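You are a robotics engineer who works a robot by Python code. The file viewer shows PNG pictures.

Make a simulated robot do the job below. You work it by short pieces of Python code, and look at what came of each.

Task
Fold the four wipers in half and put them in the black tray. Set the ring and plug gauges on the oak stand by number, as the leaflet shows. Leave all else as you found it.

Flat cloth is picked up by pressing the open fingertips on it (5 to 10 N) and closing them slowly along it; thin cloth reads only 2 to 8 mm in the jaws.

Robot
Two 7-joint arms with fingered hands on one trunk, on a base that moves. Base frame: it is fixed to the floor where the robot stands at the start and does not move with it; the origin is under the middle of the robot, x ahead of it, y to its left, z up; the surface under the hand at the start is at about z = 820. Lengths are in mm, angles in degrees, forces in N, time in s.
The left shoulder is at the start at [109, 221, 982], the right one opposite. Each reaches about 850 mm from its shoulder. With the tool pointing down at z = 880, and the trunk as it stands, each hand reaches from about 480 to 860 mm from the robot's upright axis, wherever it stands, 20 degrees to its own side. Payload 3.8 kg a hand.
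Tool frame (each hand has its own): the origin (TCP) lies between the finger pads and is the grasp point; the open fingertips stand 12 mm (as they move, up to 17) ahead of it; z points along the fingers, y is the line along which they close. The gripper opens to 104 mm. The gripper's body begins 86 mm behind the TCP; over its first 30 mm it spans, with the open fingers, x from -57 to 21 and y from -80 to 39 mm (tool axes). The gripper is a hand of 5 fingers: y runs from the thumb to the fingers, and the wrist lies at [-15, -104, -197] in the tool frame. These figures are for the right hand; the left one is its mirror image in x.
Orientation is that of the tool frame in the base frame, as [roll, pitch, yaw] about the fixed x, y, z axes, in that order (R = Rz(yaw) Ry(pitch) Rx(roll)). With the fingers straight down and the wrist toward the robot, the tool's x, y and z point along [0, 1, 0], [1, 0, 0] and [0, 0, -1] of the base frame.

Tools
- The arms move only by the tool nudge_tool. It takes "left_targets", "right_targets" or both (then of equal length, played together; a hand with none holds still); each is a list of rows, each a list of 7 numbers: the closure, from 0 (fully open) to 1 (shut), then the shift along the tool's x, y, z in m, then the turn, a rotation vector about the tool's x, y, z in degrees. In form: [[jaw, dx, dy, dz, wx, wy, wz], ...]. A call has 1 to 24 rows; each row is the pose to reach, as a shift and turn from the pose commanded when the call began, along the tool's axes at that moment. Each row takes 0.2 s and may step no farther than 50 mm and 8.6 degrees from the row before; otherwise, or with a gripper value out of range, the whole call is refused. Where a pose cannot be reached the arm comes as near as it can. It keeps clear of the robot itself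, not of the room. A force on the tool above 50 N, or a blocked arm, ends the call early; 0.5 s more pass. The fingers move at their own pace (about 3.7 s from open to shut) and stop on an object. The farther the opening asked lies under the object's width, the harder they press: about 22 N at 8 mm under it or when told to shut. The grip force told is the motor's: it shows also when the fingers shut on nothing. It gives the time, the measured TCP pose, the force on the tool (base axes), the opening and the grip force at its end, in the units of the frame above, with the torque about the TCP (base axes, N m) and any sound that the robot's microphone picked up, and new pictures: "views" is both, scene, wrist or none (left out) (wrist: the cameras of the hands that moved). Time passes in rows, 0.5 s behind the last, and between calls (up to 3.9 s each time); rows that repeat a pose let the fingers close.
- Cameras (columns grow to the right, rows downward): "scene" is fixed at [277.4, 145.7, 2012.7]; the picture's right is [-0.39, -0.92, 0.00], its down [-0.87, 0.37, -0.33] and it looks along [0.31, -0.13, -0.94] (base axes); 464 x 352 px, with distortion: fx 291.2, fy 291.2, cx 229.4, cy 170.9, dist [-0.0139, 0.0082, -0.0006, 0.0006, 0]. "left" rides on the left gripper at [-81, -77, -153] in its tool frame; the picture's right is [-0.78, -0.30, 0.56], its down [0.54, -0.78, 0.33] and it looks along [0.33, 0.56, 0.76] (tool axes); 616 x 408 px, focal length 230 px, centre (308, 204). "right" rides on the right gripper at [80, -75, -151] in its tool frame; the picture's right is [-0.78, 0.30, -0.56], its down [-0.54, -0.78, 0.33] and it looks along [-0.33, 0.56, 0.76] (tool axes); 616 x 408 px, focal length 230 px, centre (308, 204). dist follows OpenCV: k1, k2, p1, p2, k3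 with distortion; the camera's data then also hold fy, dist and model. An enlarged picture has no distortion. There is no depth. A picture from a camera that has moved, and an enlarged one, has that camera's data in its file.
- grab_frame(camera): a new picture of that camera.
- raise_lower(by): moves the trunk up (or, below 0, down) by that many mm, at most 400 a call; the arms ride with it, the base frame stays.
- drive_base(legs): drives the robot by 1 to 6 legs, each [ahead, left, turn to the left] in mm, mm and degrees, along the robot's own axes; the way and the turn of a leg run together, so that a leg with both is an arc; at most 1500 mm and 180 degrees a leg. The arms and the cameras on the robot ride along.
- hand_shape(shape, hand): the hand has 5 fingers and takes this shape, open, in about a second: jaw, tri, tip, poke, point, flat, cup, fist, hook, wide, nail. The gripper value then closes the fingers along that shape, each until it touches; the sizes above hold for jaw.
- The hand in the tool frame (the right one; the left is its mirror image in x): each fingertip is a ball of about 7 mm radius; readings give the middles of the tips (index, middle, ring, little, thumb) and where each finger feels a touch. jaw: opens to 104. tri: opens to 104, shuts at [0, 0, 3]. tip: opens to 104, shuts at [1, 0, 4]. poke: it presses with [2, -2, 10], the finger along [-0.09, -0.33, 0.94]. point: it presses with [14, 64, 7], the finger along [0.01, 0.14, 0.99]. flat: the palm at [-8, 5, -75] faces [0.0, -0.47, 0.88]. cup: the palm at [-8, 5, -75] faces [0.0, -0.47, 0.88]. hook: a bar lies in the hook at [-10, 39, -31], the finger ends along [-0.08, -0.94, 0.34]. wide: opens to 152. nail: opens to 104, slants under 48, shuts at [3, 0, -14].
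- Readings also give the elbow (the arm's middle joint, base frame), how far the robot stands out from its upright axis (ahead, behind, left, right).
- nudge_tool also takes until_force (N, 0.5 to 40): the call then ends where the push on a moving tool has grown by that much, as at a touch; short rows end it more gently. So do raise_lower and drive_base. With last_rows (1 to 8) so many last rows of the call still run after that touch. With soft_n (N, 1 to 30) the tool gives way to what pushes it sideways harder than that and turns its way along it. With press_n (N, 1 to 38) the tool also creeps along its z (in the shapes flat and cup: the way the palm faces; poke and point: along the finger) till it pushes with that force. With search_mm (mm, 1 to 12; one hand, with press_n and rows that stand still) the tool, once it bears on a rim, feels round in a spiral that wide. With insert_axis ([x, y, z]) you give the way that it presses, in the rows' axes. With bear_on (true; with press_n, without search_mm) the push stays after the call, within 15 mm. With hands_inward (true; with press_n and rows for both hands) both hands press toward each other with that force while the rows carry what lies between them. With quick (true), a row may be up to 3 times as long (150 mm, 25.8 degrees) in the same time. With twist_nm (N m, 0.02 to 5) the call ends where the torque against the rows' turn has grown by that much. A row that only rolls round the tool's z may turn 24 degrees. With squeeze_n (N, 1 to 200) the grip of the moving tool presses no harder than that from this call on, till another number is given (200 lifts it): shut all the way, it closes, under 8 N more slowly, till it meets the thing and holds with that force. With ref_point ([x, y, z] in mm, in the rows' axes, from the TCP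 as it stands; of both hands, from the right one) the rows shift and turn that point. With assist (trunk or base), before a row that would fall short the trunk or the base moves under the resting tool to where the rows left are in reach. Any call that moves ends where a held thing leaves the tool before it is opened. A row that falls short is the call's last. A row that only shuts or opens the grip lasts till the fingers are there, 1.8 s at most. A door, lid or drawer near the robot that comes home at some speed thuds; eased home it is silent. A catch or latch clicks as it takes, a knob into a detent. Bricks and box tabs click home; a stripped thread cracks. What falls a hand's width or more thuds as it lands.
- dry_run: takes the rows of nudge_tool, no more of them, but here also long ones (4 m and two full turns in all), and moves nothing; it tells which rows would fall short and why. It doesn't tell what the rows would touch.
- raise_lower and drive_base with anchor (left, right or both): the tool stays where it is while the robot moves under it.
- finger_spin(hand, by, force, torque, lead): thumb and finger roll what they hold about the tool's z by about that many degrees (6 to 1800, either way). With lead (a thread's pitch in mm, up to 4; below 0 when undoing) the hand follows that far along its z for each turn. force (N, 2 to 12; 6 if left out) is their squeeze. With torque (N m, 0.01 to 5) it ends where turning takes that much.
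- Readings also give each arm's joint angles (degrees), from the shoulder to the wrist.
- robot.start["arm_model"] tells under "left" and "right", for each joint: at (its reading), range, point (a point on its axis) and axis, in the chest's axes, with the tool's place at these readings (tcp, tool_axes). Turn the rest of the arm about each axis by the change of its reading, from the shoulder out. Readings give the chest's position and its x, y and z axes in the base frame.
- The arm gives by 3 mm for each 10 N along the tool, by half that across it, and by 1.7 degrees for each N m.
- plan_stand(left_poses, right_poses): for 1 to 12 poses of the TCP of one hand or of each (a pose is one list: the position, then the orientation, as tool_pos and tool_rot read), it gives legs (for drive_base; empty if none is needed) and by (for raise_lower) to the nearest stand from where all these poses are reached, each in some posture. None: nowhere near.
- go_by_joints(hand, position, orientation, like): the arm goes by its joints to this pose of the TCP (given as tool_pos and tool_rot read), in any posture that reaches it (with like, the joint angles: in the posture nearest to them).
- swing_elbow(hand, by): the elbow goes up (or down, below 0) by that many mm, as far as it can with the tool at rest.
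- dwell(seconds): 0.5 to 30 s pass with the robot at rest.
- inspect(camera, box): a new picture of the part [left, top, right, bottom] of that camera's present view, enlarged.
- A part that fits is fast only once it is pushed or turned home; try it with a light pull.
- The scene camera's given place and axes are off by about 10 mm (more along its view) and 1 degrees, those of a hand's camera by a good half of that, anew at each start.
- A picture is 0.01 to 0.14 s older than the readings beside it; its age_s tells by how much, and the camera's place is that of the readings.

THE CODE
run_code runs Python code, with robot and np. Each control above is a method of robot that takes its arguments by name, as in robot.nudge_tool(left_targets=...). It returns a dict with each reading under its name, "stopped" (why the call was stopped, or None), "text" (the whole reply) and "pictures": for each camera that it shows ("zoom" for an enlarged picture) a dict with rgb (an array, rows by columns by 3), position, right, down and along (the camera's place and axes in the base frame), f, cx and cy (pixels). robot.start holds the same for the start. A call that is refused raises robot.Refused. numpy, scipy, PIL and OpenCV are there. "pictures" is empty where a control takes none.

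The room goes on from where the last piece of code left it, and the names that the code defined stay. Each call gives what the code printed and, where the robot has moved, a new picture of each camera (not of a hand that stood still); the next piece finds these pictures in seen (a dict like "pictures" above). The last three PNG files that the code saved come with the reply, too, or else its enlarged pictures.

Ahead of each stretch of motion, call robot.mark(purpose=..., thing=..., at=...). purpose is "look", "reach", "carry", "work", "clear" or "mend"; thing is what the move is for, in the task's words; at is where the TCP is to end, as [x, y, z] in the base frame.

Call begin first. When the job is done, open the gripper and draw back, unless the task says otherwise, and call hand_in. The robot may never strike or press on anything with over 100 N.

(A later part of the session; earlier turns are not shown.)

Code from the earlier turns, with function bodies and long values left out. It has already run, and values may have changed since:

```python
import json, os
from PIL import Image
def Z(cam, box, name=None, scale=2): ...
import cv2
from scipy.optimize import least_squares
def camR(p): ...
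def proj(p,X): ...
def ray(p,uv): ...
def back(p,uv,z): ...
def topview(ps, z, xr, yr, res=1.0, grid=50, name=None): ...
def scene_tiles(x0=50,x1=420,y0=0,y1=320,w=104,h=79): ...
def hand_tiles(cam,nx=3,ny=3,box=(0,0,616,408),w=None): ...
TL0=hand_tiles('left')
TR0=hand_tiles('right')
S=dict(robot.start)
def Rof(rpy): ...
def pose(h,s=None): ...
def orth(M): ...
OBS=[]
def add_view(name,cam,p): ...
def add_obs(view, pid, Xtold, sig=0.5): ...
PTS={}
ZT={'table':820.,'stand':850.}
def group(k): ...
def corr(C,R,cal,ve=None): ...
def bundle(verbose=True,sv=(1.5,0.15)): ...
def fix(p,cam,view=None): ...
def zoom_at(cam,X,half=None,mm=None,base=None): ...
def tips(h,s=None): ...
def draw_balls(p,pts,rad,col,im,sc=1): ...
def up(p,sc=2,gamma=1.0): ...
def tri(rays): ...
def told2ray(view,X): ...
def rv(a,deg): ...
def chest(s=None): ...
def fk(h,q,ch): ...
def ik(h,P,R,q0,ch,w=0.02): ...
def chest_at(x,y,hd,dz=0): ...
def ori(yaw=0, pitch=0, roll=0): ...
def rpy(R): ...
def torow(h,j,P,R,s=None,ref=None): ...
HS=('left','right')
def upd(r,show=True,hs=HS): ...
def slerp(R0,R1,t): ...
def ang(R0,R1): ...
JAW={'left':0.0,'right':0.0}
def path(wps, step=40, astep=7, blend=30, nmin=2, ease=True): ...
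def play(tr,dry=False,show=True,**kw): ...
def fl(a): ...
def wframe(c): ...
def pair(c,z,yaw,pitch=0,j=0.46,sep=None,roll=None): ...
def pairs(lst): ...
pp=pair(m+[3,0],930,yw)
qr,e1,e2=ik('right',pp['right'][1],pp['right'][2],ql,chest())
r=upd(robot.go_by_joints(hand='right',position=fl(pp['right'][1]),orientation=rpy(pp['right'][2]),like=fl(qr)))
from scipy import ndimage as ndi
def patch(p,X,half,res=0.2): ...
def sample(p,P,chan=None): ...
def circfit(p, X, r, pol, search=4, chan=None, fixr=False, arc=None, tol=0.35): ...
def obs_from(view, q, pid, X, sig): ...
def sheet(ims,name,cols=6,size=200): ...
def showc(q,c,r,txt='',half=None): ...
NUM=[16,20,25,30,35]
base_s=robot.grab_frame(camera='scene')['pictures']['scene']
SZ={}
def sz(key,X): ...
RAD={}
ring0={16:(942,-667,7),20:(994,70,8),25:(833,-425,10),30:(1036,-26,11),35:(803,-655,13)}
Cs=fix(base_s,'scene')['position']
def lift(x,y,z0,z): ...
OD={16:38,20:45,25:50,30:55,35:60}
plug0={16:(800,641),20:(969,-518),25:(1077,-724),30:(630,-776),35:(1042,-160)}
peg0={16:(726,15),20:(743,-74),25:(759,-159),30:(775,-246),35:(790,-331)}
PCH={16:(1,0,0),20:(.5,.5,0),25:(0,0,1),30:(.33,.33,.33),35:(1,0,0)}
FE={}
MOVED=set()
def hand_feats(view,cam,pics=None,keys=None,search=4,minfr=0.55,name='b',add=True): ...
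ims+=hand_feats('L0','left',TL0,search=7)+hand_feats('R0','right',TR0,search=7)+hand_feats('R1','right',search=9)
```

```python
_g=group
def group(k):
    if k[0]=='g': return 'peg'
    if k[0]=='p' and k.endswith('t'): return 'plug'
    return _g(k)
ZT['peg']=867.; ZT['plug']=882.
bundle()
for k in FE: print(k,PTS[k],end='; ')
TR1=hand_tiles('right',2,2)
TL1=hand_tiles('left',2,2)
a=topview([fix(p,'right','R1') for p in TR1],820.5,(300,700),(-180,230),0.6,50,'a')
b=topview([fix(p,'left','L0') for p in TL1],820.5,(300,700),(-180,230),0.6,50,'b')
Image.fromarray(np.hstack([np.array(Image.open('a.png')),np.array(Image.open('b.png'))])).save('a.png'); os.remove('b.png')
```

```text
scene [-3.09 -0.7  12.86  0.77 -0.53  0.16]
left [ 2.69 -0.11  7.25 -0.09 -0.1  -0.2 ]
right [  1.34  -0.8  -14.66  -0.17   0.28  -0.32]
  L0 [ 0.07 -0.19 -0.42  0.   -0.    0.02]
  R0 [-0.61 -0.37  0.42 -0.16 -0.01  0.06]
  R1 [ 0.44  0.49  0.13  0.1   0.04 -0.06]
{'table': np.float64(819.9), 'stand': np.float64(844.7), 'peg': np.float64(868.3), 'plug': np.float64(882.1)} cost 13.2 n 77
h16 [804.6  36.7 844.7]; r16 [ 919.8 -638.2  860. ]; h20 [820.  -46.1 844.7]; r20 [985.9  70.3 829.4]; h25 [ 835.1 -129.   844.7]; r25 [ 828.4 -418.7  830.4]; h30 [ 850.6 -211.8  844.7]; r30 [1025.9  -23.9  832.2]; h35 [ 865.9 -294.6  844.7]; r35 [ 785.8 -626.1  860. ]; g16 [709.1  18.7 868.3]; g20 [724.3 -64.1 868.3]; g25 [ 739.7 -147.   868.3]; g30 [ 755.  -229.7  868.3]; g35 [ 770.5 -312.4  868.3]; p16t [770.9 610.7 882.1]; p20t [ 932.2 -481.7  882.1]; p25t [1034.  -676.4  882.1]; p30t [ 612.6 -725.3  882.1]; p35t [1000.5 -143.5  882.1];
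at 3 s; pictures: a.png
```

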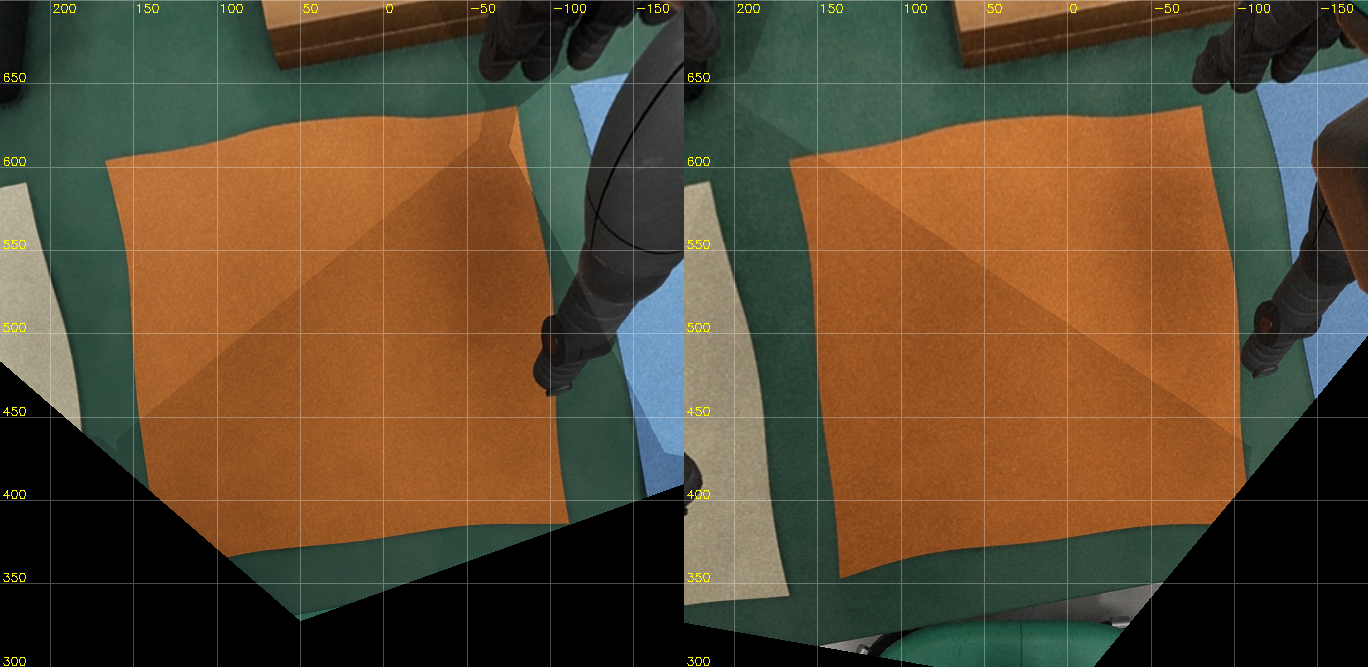

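```python
ZTAB=819.9
c0=np.array([498,23.5]); yw=7.0
robot.mark(purpose='reach',thing='orange wiper',at=[498,23.5,836])
w1=pair(c0,895,yw,1,0.36); w1['left']=(0.3,w1['left'][1]+[0,0,25],w1['left'][2])
tr=path(pairs([w1,pair(c0,846,yw,1,0.46)]),step=30)
tr={h:tr[h]+[tr[h][-1]] for h in tr}
r=play(tr)
for h in HS: print(h,S[h+'_fingertips'],tips(h)[:,2]-7-ZTAB)
```

```text
t 5.7 stopped: None base [1.1, 1.2, 0.1] chest z 995.5
  left [486.4, 114.9, 846.7] [179.0, 7.1, 96.6] F [0.2, -0.1, 0.1] w 51.3 g 0.1 q [129, 59, -96, 137, 66, -81, 90]
  right [508.6, -67.6, 846.7] [179.0, -7.2, 97.4] F [0.0, 0.0, 0.1] w 55.6 g 0.1 q [121, 52, -90, 130, 66, -74, 77]
   left joints allow a turn about the tool's z of [240.0, -90.0]
   right joints allow a turn about the tool's z of [110.0, -220.0]
left [[-6.1, 32.9, 4.0], [11.5, 33.9, 3.7], [27.1, 36.0, 0.1], [43.1, 38.3, -11.9], [0.0, -32.4, 3.4]] [17.2 15.3 17.  26.9 15.9]
right [[6.2, 34.6, 3.6], [-10.8, 34.8, 5.0], [-27.3, 35.6, 0.1], [-42.7, 36.9, -12.4], [0.1, -36.6, 2.8]] [17.6 14.1 16.9 27.4 16.4]
at 6 s; pictures: scene, right, left
```

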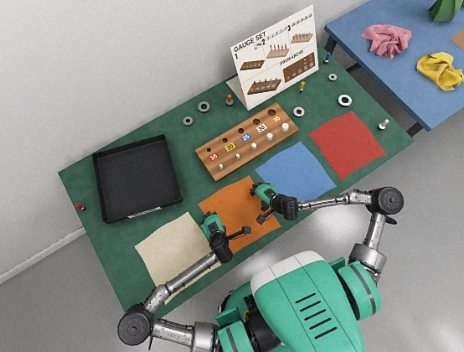

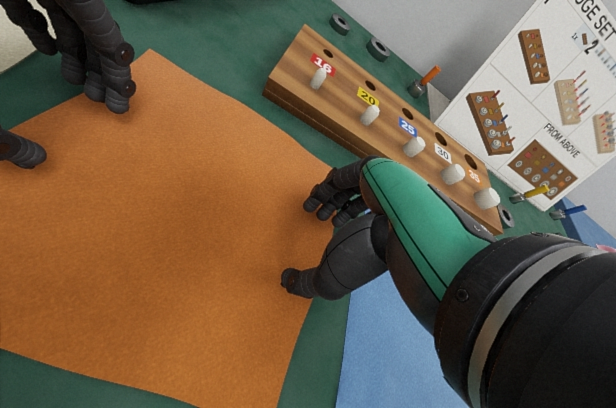

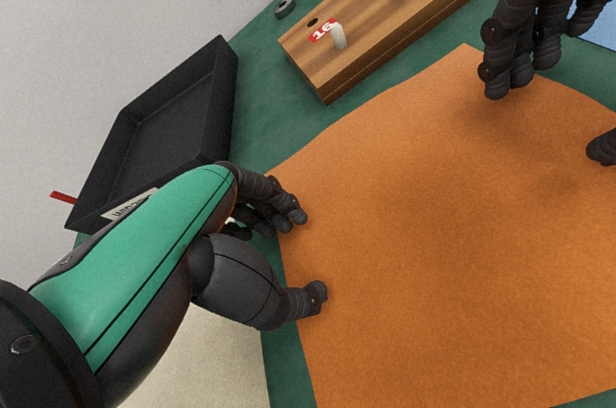

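```python
ims=hand_feats('L2','left',keys=['h16','g16','r20','h20','g20'],search=6)+hand_feats('R2','right',keys=[k for k in FE if k[0] in 'hg']+['r20','r30','p35t','r25'],search=6)
sheet(ims,'a',10,150)
def hold(hs,n,j=None):
    return {h+'_targets':[[JAW[h] if j is None else j,0,0,0,0,0,0]]*n for h in hs}
args={}
for h in HS:
    p,R=pose(h); args[h+'_targets']=[torow(h,0.46,p-[0,0,d],R) for d in (4,8,10,10,10,10,10)]
r=upd(robot.nudge_tool(**args,press_n=7))
print(r['text'])
```

```text
L2 {'h16': (2.3, -0.4)}
R2 {'h16': (2.5, 0.4), 'h20': (2.4, -0.3), 'h25': (2.5, -0.8), 'h30': (2.3, -1.1), 'h35': (2.2, -1.4), 'g20': (1.9, -0.5), 'g25': (1.9, -1.0), 'g30': (1.7, -1.4), 'g35': (1.5, -1.6), 'r20': (3.6, 0.9), 'r30': (3.9, 0.3), 'r25': (2.2, -2.5)}
t 7.6 stopped: None base [1.1, 1.2, 0.1] chest z 995.4
  left [487.3, 114.3, 833.3] [178.8, 7.1, 96.6] F [0.7, 0.6, 7.2] w 56.4 g 0.1 q [127, 59, -97, 138, 63, -80, 91]
  right [508.7, -67.2, 832.4] [179.0, -6.8, 97.4] F [0.4, 0.1, 6.9] w 55.9 g 0.1 q [120, 52, -91, 130, 64, -74, 77]
   left_mean force [0.76, 0.72, 8.63]
   left_touch [None, [15.6, 33.7, 12.1], None, None, None]
   right_mean force [0.52, -0.17, 8.31]
   left joints allow a turn about the tool's z of [240.0, -90.0]
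   right joints allow a turn about the tool's z of [110.0, -230.0]
time_s: 7.6
left_tool_pos: [487.3, 114.3, 833.3]
left_tool_rot: [178.8, 7.1, 96.6]
left_contact_force: [0.7, 0.6, 7.2]
left_mean force: [0.76, 0.72, 8.63]
left_moment: [0.08, 0.0, 0.03]
left_width: 56.4
left_grasp_force: 0.1
left_shape: jaw
left_fingertips: [[-7.1, 34.7, 3.5], [10.6, 35.3, 4.6], [27.1, 36.0, 0.1], [43.1, 38.3, -11.9], [0.0, -36.0, 3.2]]
left_touch: [-, [15.6, 33.7, 12.1], -, -, -]
left_joint angles: [126.8, 58.8, -96.9, 137.6, 62.8, -80.0, 91.1]
left_elbow: [280.0, 455.9, 1028.0]
right_tool_pos: [508.7, -67.2, 832.4]
right_tool_rot: [179.0, -6.8, 97.4]
right_contact_force: [0.4, 0.1, 6.9]
right_mean force: [0.52, -0.17, 8.31]
right_moment: [-0.06, 0.12, 0.01]
right_width: 55.9
right_grasp_force: 0.1
right_shape: jaw
right_fingertips: [[6.2, 34.6, 3.6], [-10.8, 34.8, 5.0], [-27.3, 35.6, 0.1], [-42.7, 36.9, -12.4], [0.1, -36.6, 2.8]]
right_joint angles: [119.5, 52.1, -90.7, 129.9, 63.5, -73.9, 77.4]
right_elbow: [310.0, -433.0, 1013.0]
left joints allow a turn about the tool's z of: [240.0, -90.0]
right joints allow a turn about the tool's z of: [110.0, -230.0]
trunk travel left (down, up): [-85.0, 372.0]
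robot x, y, heading: [1.1, 1.2, 0.1]
stands out: [580.0, 320.0, 510.0, 490.0]
chest position: [71.3, -0.1, 995.4]
chest axes: [[0.9365, 0.0, -0.3506], [0.0, 1.0, 0.0], [0.3506, 0.0, 0.9365]]
at 8 s; pictures: scene, right, left, a.png
```

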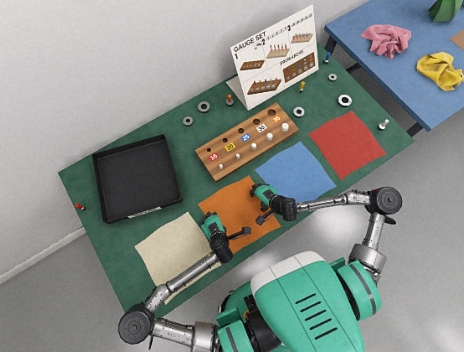

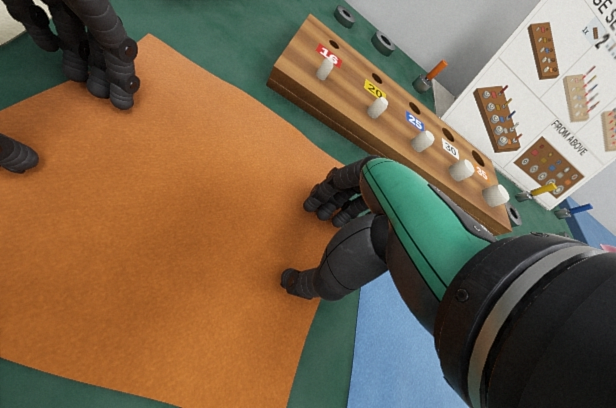

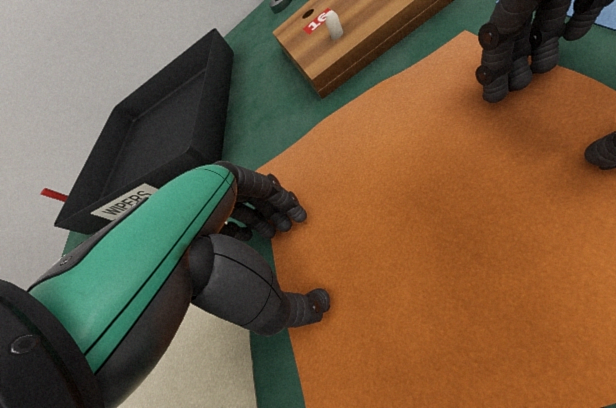

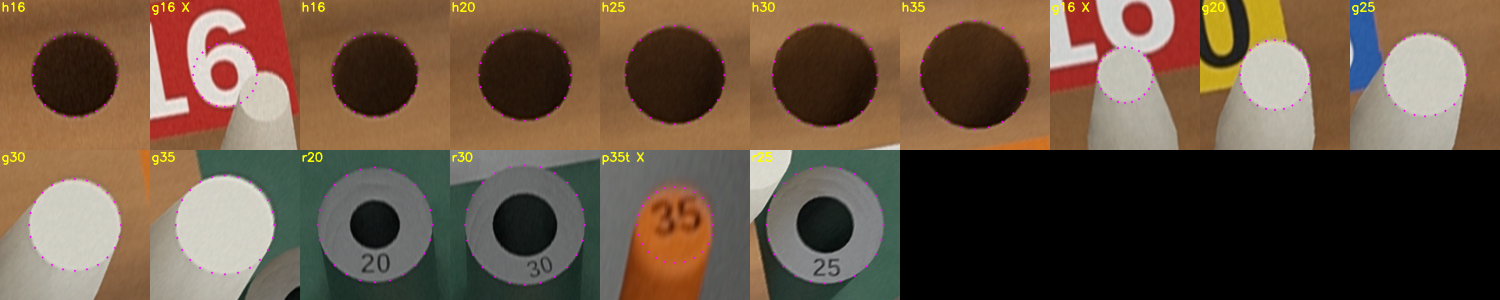

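```python
robot.mark(purpose='work',thing='orange wiper',at=[498,23.5,833])
js=[0.50,0.54,0.58,0.62,0.66,0.70,0.74,0.78,0.82,0.86,1.0,1.0,1.0]
rows=[[j,0,0,0,0,0,0] for j in js]
r=upd(robot.nudge_tool(left_targets=rows,right_targets=rows,press_n=7)); JAW.update(left=1.0,right=1.0)
for h in HS: print(S[h+'_fingertips'],S[h+'_moment'])
_=Z('scene',[180,165,310,265],'a')
```

```text
t 8.9 stopped: stopped in row 3 (right hand): the held thing left the tool; the commanded pose is now the measured one base [1.1, 1.2, 0.1] chest z 995.4
  left [488.8, 114.6, 833.8] [178.2, 7.1, 96.4] F [1.6, -0.3, 2.1] w 41.0 g 0.1 q [127, 59, -97, 138, 62, -80, 91]
  right [511.7, -67.1, 832.8] [178.3, -6.8, 97.6] F [1.6, 0.5, 2.6] w 42.7 g 0.1 q [120, 52, -91, 130, 63, -74, 78]
   left_mean force [2.89, 0.25, 5.7]
   right_mean force [1.65, 0.85, 4.96]
   left joints allow a turn about the tool's z of [240.0, -90.0]
   right joints allow a turn about the tool's z of [110.0, -230.0]
   stopped in row 3 (right hand) the held thing left the tool; the commanded pose is now the measured one
[[-5.1, 28.4, 4.2], [10.5, 29.0, 4.2], [27.5, 29.0, 0.1], [43.8, 30.6, -12.6], [0.2, -26.5, 3.4]] [0.02, 0.04, 0.03]
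[[6.1, 29.9, 3.6], [-11.3, 29.9, 4.1], [-27.1, 28.6, 0.1], [-41.8, 30.8, -11.8], [0.4, -29.7, 3.3]] [-0.04, -0.1, 0.0]
at 9 s; pictures: scene, right, left, a.png
```

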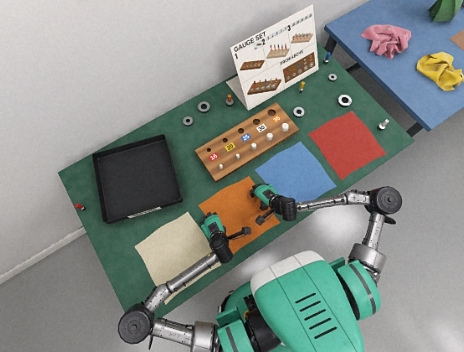

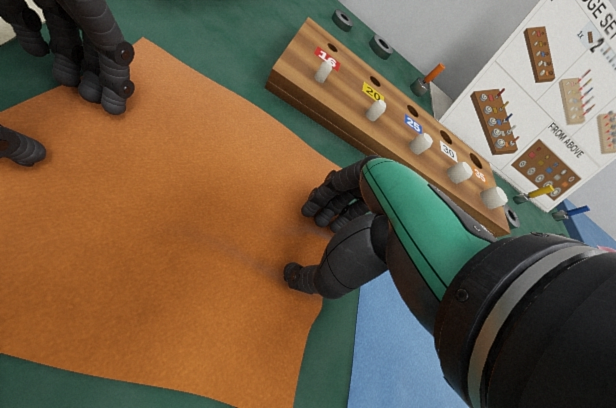

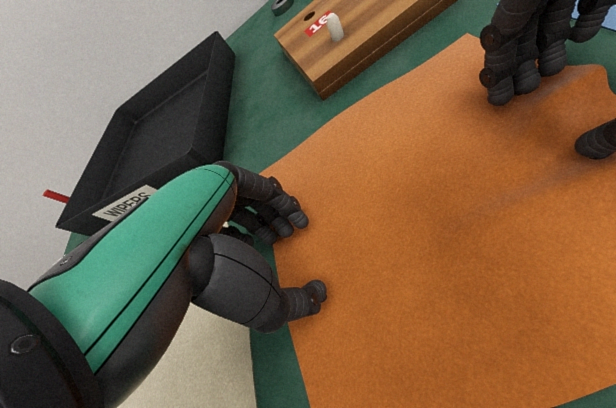

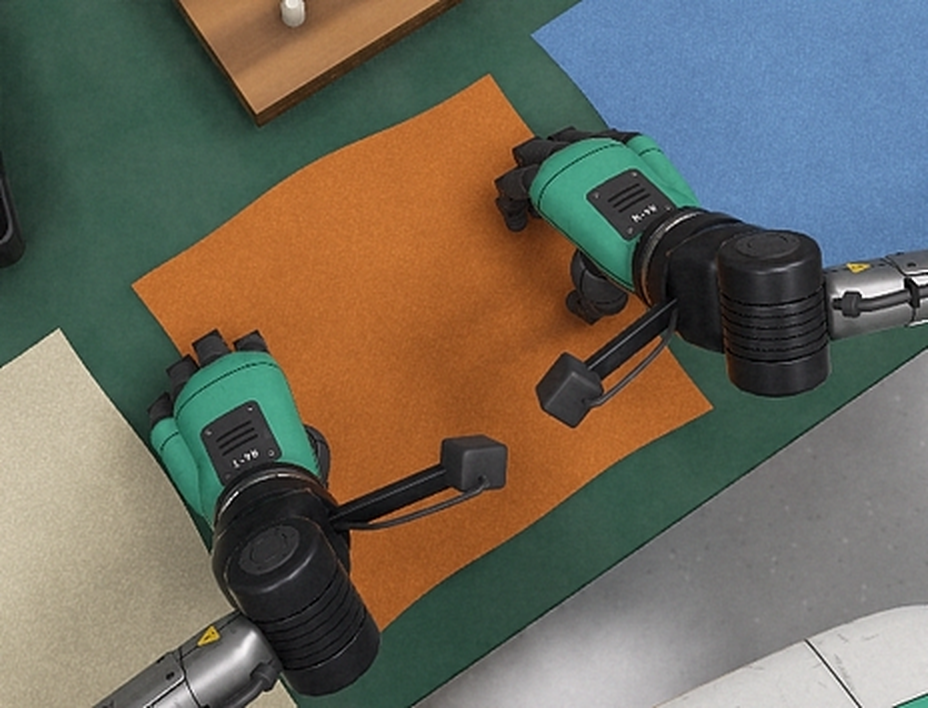

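```python
JAW.update(left=0.58,right=0.58)
_=Z('right',[0,0,260,200],'a',1.5); _=Z('left',[420,0,616,220],'b',1.5)
b_=robot.grab_frame(camera='scene')['pictures']['scene']
q=fix(zoom_at('scene',[498,23,820],mm=190,base=b_),'scene'); _=topview(q,821,(300,700),(-180,230),0.6,50,'c')
```

```text
at 9 s; pictures: a.png, b.png, c.png
```

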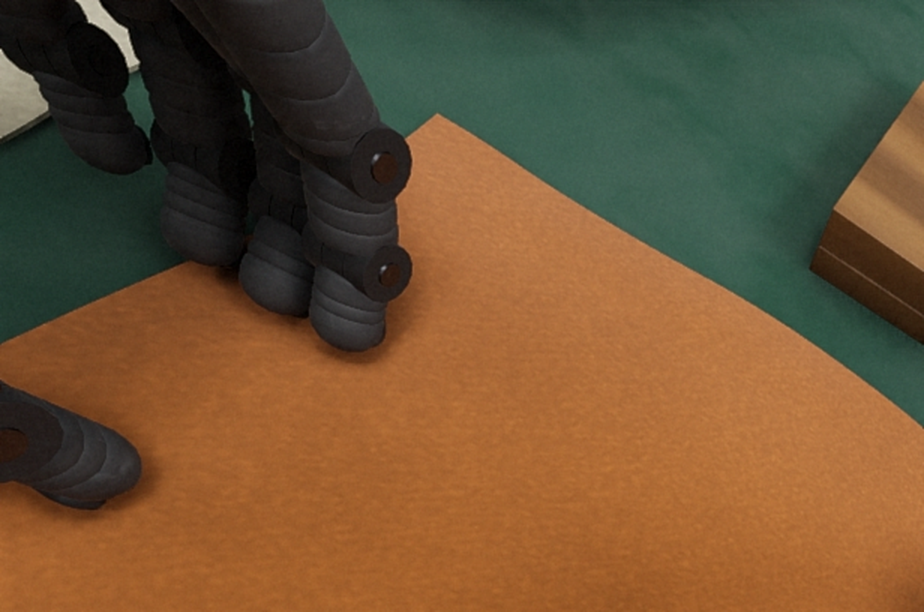

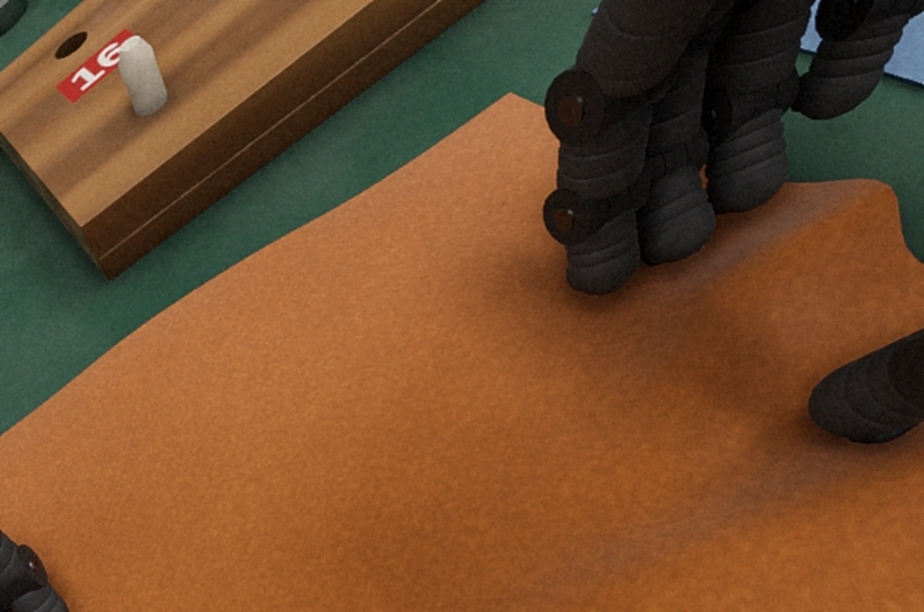

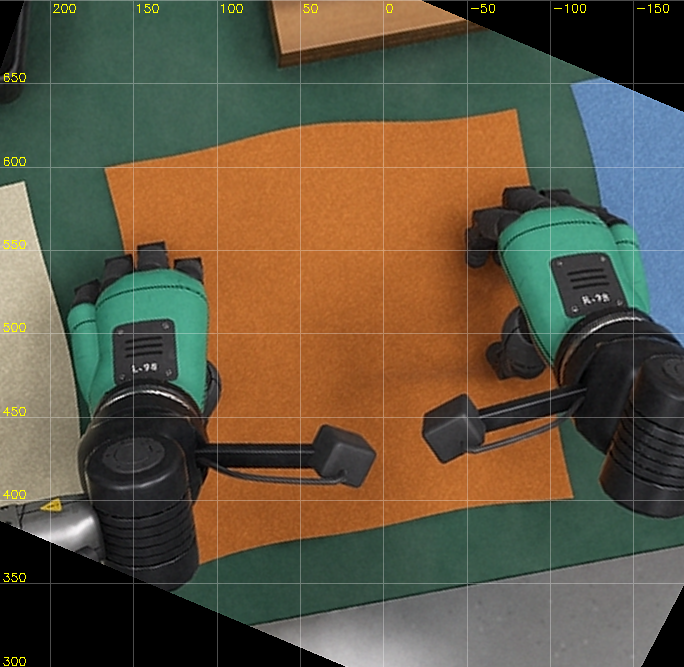

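```python
js=[0.58]*5+[0.63,0.68,0.73,0.78,0.83,0.87,1.0,1.0,1.0]
rows=[[j,0,0,0,0,0,0] for j in js]
r=upd(robot.nudge_tool(left_targets=rows,right_targets=rows,press_n=9)); JAW.update(left=1.0,right=1.0)
for h in HS: print(S[h+'_fingertips'],S[h+'_moment'])
_=Z('right',[0,0,260,200],'a',1.5); _=Z('left',[420,0,616,220],'b',1.5)
q=fix(zoom_at('scene',[498,23,820],mm=190,base=b_),'scene'); _=topview(q,821,(300,700),(-180,230),0.6,50,'c')
```

```text
t 12.7 stopped: stopped in row 10 (left hand): the held thing left the tool; the commanded pose is now the measured one base [1.0, 1.2, 0.1] chest z 995.2
  left [490.0, 114.2, 832.5] [177.5, 6.9, 96.3] F [0.7, -0.2, 0.9] w 16.2 g 19.5 q [126, 59, -97, 138, 61, -80, 92]
  right [512.1, -66.5, 831.5] [177.7, -6.7, 97.7] F [0.3, 0.3, 0.6] w 19.2 g 14.6 q [119, 52, -91, 130, 62, -74, 78]
   left_mean force [2.07, 0.25, 8.17]
   right_mean force [1.52, -0.1, 8.03]
   left joints allow a turn about the tool's z of [240.0, -90.0]
   right joints allow a turn about the tool's z of [110.0, -230.0]
   stopped in row 10 (left hand) the held thing left the tool; the commanded pose is now the measured one
[[-6.8, 10.2, 1.9], [11.4, 18.7, 3.4], [26.7, 15.0, -0.5], [43.3, 16.9, -11.8], [-1.3, -0.7, -1.0]] [0.05, 0.03, 0.01]
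[[6.4, 12.3, 2.5], [-11.5, 16.3, 1.6], [-26.9, 14.9, 1.2], [-42.6, 16.9, -11.9], [0.3, -1.0, -1.6]] [-0.02, 0.0, -0.01]
at 14 s; pictures: scene, right, left, a.png, b.png, c.png
```

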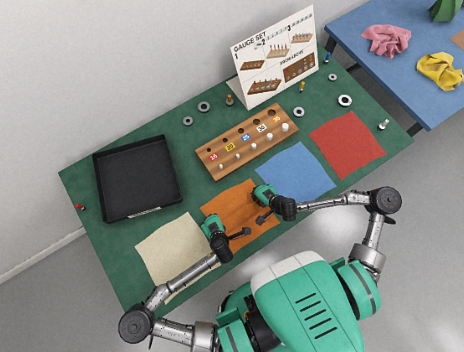

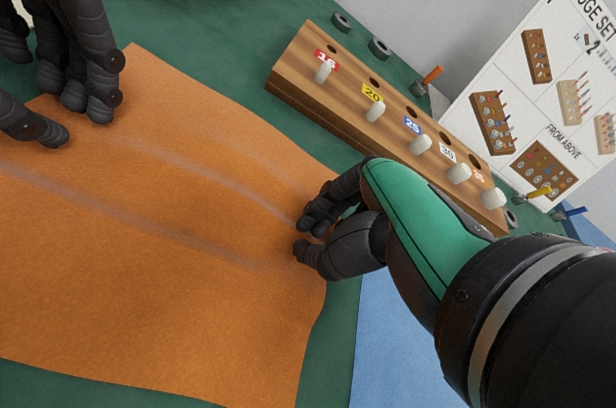

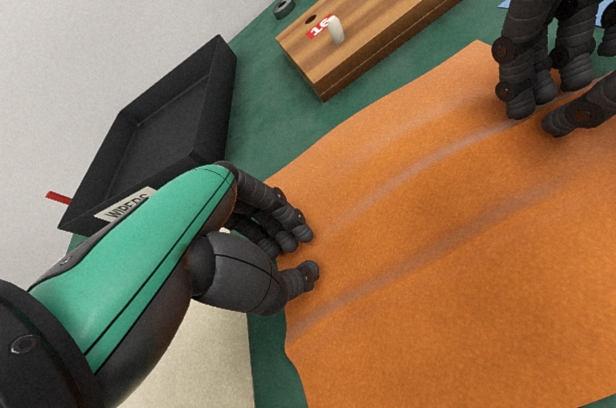

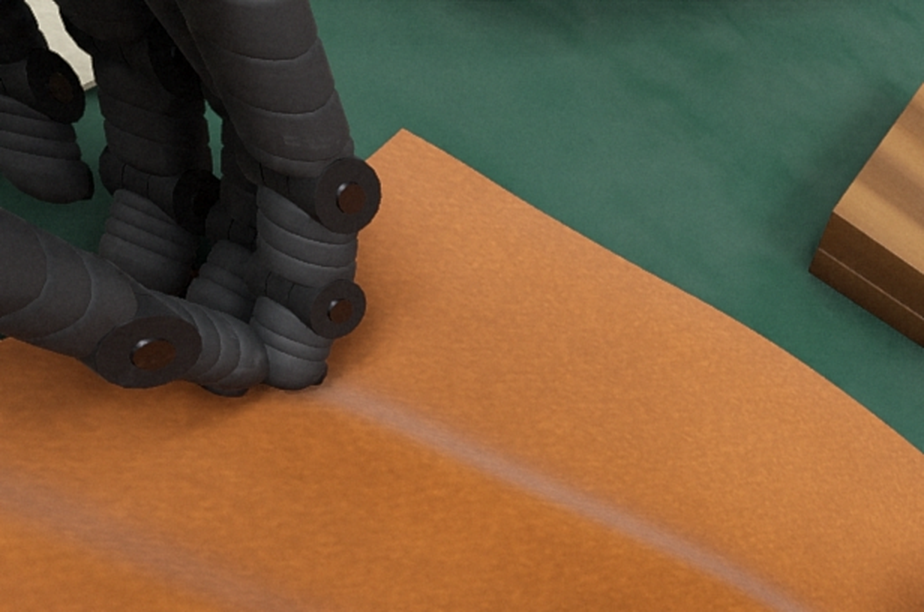

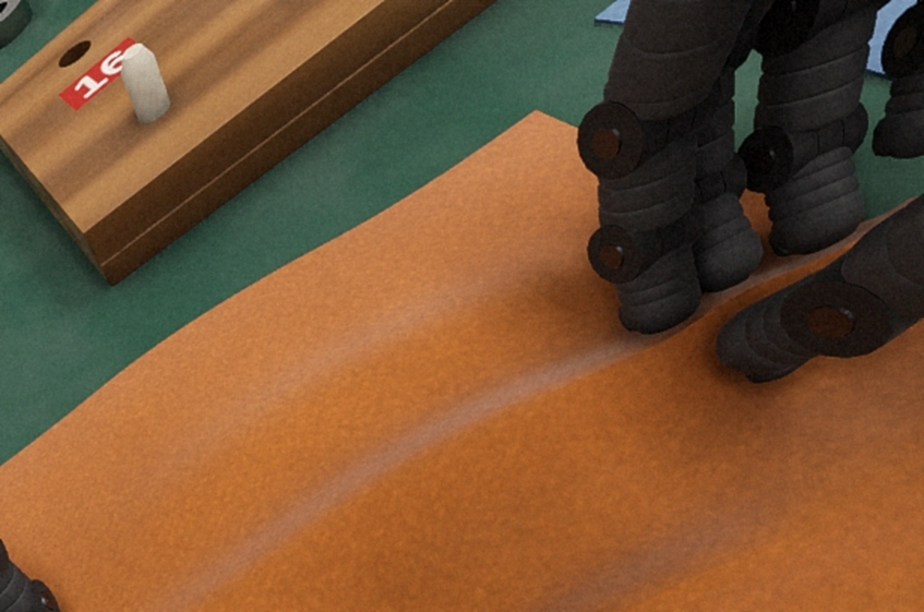

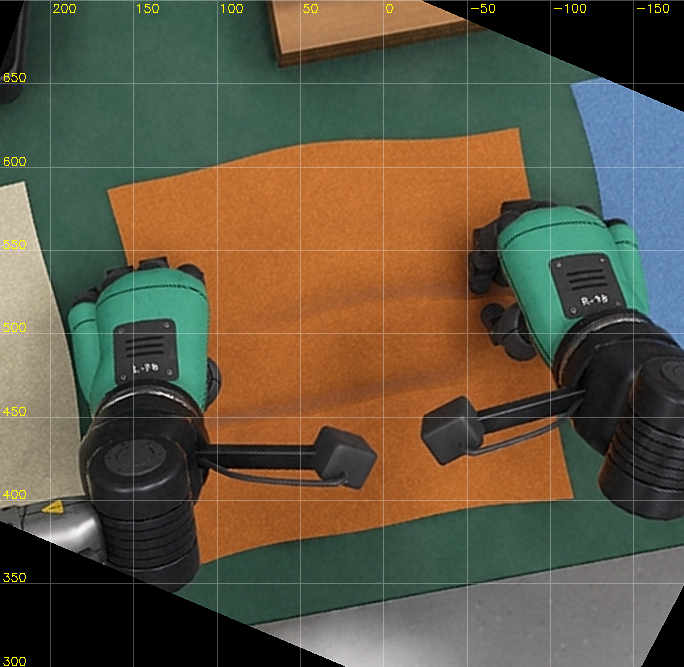

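```python
print(r['text'])
_=Z('right',[250,170,390,300],'a',1.5); _=Z('left',[220,190,360,380],'b',1.5); _=Z('left',[476,40,616,180],'c',1.5)
```

```text
time_s: 12.7
left_tool_pos: [490.0, 114.2, 832.5]
left_tool_rot: [177.5, 6.9, 96.3]
left_contact_force: [0.7, -0.2, 0.9]
left_mean force: [2.07, 0.25, 8.17]
left_moment: [0.05, 0.03, 0.01]
left_width: 16.2
left_grasp_force: 19.5
left_shape: jaw
left_fingertips: [[-6.8, 10.2, 1.9], [11.4, 18.7, 3.4], [26.7, 15.0, -0.5], [43.3, 16.9, -11.8], [-1.3, -0.7, -1.0]]
left_joint angles: [126.4, 58.8, -96.9, 138.1, 61.0, -80.2, 91.5]
left_elbow: [280.0, 456.0, 1025.9]
right_tool_pos: [512.1, -66.5, 831.5]
right_tool_rot: [177.7, -6.7, 97.7]
right_contact_force: [0.3, 0.3, 0.6]
right_mean force: [1.52, -0.1, 8.03]
right_moment: [-0.02, 0.0, -0.01]
right_width: 19.2
right_grasp_force: 14.6
right_shape: jaw
right_fingertips: [[6.4, 12.3, 2.5], [-11.5, 16.3, 1.6], [-26.9, 14.9, 1.2], [-42.6, 16.9, -11.9], [0.3, -1.0, -1.6]]
right_joint angles: [119.1, 52.1, -90.7, 130.3, 61.6, -73.7, 77.9]
right_elbow: [310.0, -433.0, 1011.0]
left joints allow a turn about the tool's z of: [240.0, -90.0]
right joints allow a turn about the tool's z of: [110.0, -230.0]
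trunk travel left (down, up): [-85.0, 372.0]
robot x, y, heading: [1.0, 1.2, 0.1]
stands out: [570.0, 320.0, 510.0, 490.0]
chest position: [72.1, -0.0, 995.2]
chest axes: [[0.936, 0.0, -0.3519], [0.0, 1.0, 0.0], [0.3519, 0.0, 0.936]]
stopped in row 10 (left hand): the held thing left the tool; the commanded pose is now the measured one
at 14 s; pictures: a.png, b.png, c.png
```

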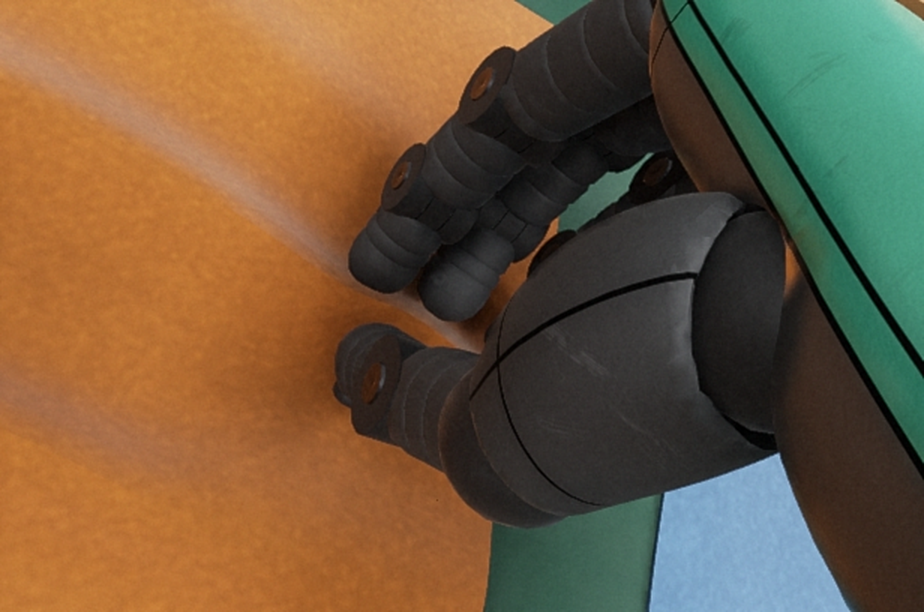

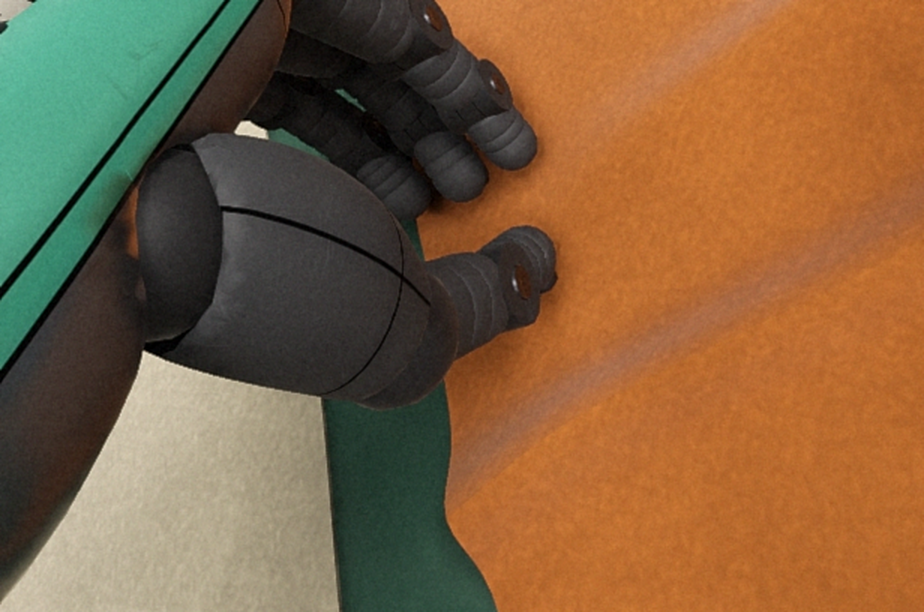

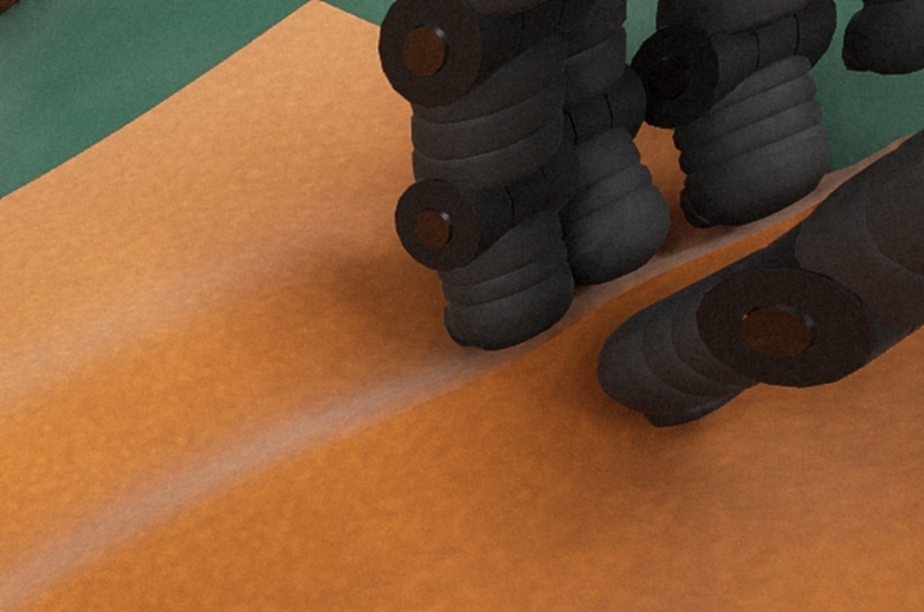

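```python
JAW.update(left=0.83,right=0.83)
robot.mark(purpose='mend',thing='orange wiper',at=[495,24,833])
SEP=192; ROLL=3.5
c0=np.array([494.8,24.0]); yw=8.6
tr={}
for h in HS:
    p,R=pose(h); j,P,R1=pair(c0,850,yw,0.5,0)[h]
    tr[h]=[(0.8,p+[0,0,6],R),(0.7,p+[0,0,14],R)]+[(max(0,0.7-0.1*i),(p+[0,0,17])*(1-t)+P*t,slerp(R,R1,t)) for i,t in zip(range(1,9),np.linspace(0.125,1,8))]+[(0,P-[0,0,d],R1) for d in (1,2,3,4,5)]
r=play(tr)
for h in HS: print(h,S[h+'_fingertips'],tips(h)[:,2]-7-ZTAB,S[h+'_moment'])
q=fix(zoom_at('scene',[498,23,820],mm=190,base=b_),'scene'); _=topview(q,821,(300,700),(-180,230),0.6,50,'c')
```

```text
t 17.0 stopped: None base [1.1, 1.2, 0.1] chest z 995.5
  left [480.9, 119.0, 844.6] [179.7, 3.7, 98.7] F [0.1, -0.1, 0.1] w 97.2 g 0.1 q [128, 57, -95, 137, 66, -86, 91]
  right [509.7, -71.1, 844.8] [179.7, -3.6, 98.8] F [0.1, 0.2, 0.4] w 97.2 g 0.1 q [121, 51, -89, 129, 66, -77, 74]
   left joints allow a turn about the tool's z of [240.0, -90.0]
   right joints allow a turn about the tool's z of [140.0, -220.0]
left [[-6.2, 58.2, 3.0], [11.1, 58.7, 2.9], [26.8, 58.9, 0.3], [41.8, 54.1, -17.4], [0.1, -58.5, 1.4]] [15.4 14.4 16.  32.6 16. ] [0.01, 0.02, 0.02]
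right [[5.5, 54.1, 4.6], [-10.5, 59.1, 3.2], [-27.7, 59.4, 0.6], [-43.6, 57.5, -18.9], [0.2, -58.4, 2.2]] [13.9 14.4 15.9 34.3 15.4] [-0.03, 0.04, -0.01]
at 17 s; pictures: scene, right, left, c.png
```

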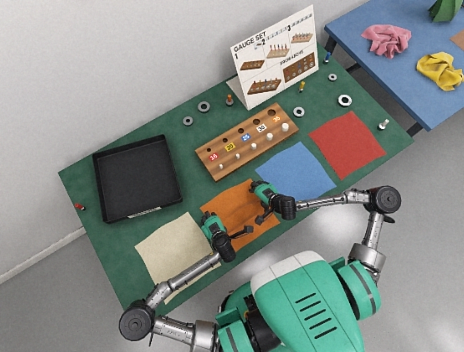

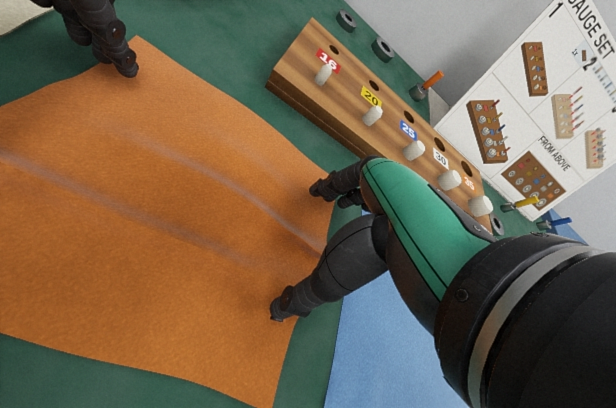

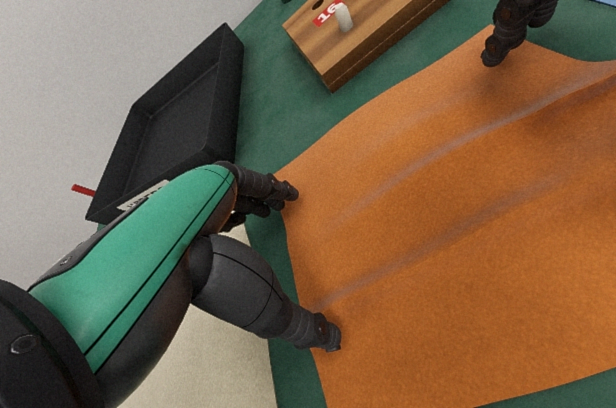

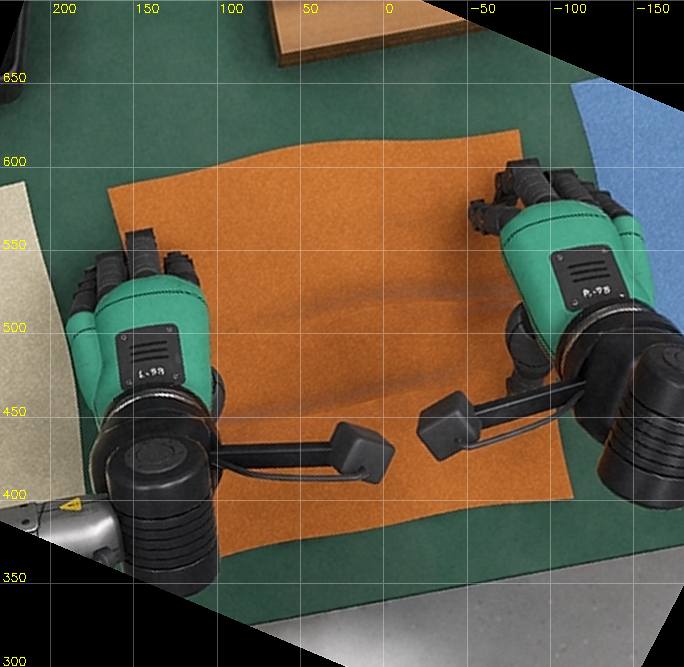

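```python
robot.mark(purpose='work',thing='orange wiper',at=[495,24,832])
args={}
for h in HS:
    p,R=pose(h); args[h+'_targets']=[torow(h,0,p-[0,0,d],R) for d in (4,7,9,9,9,9,9)]+[torow(h,1.0,p-[0,0,9],R)]*4
r=upd(robot.nudge_tool(**args,press_n=7)); JAW.update(left=1.0,right=1.0)
for h in HS: print(S[h+'_fingertips'],S[h+'_moment'])
_=Z('right',[0,0,260,200],'a',1.5); _=Z('left',[420,0,616,220],'b',1.5)
q=fix(zoom_at('scene',[498,23,820],mm=190,base=b_),'scene'); _=topview(q,821,(300,700),(-180,230),0.6,50,'c')
```

```text
t 24.7 stopped: None base [1.1, 1.2, 0.1] chest z 995.5
  left [482.4, 118.6, 831.7] [178.9, 3.8, 98.5] F [1.4, -1.4, 6.9] w 19.4 g 22.5 q [126, 56, -96, 138, 63, -85, 92]
  right [510.5, -69.7, 831.9] [179.2, -3.7, 99.1] F [1.2, 2.9, 7.3] w 17.6 g 22.6 q [119, 51, -90, 129, 63, -76, 74]
   left_mean force [0.65, 0.09, 7.1]
   right_mean force [1.02, 0.69, 7.28]
   left joints allow a turn about the tool's z of [250.0, -90.0]
   right joints allow a turn about the tool's z of [140.0, -220.0]
[[-6.4, -3.0, 1.4], [11.1, 32.1, 3.2], [28.6, 6.6, 0.7], [43.1, 10.0, -12.6], [0.6, -15.4, 0.3]] [0.04, -0.07, -0.05]
[[4.7, 17.2, 3.3], [-11.3, 17.0, 4.1], [-26.7, 13.4, 0.8], [-42.5, 41.5, -12.3], [1.7, 1.4, -2.9]] [-0.09, -0.11, 0.06]
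at 26 s; pictures: scene, right, left, a.png, b.png, c.png
```

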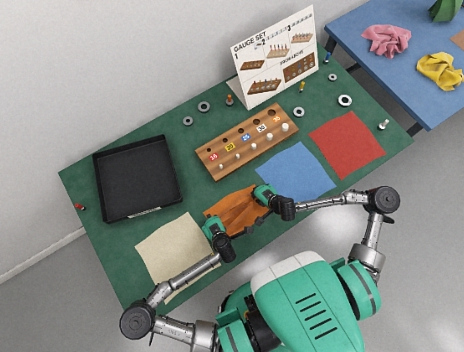

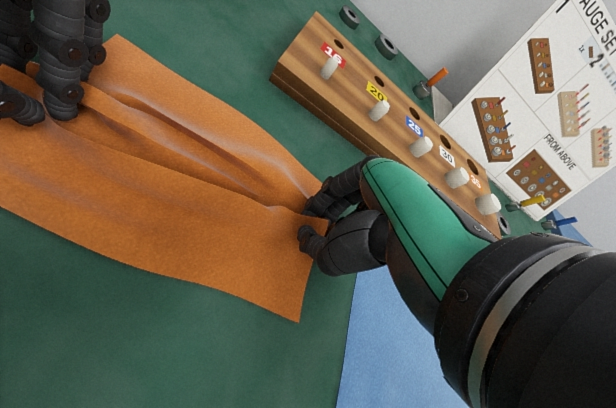

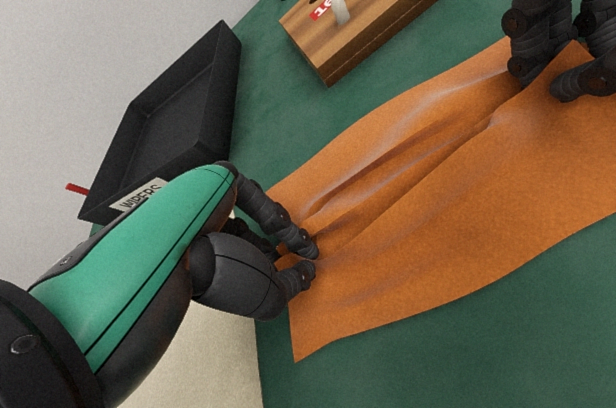

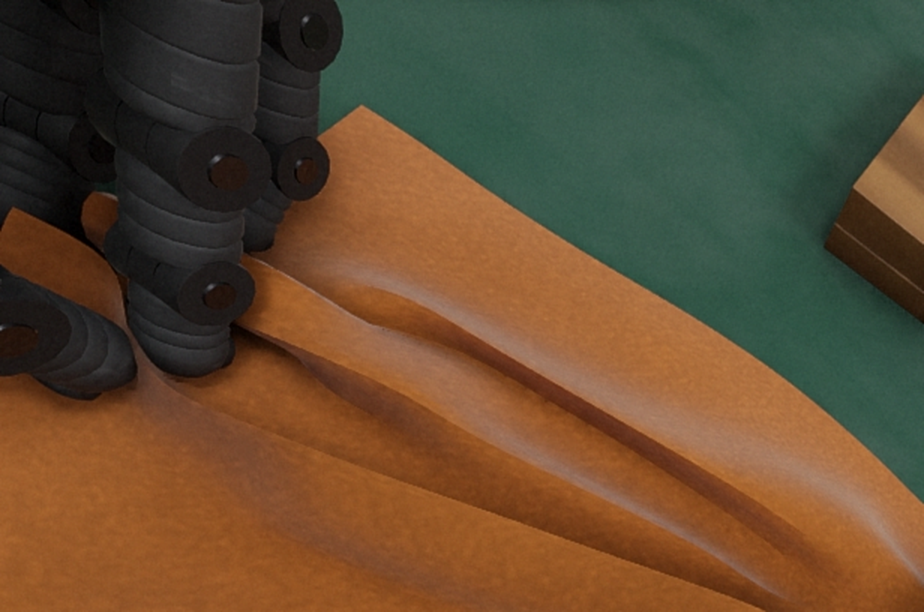

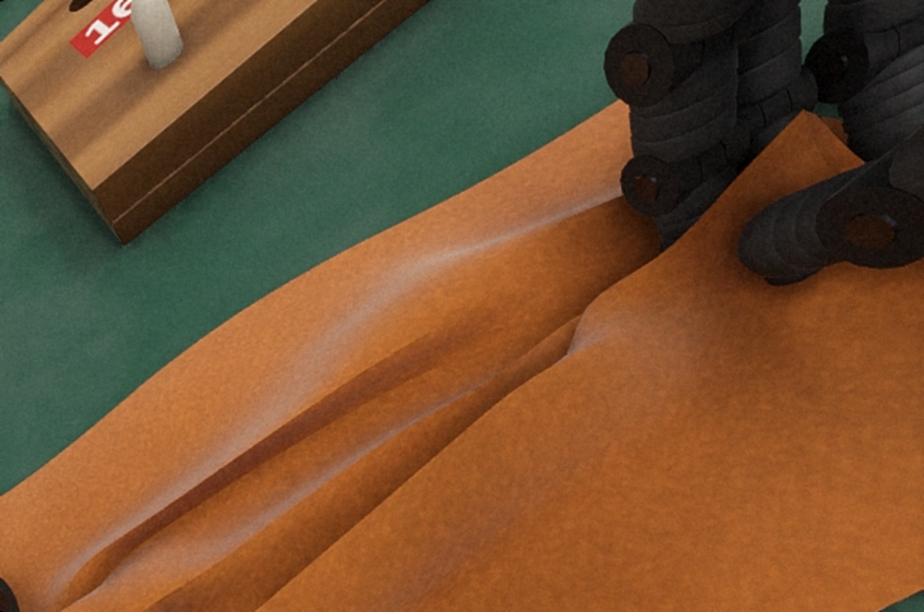

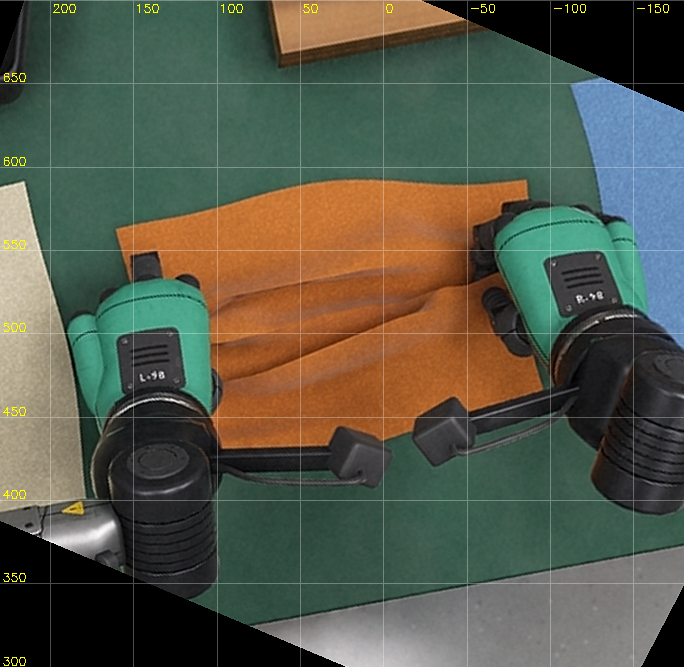

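```python
_=Z('right',[0,30,130,160],'a',1.5); _=Z('left',[230,190,370,370],'b',1.5); _=Z('right',[240,150,380,330],'c',1.5)
```

```text
at 26 s; pictures: a.png, b.png, c.png
```

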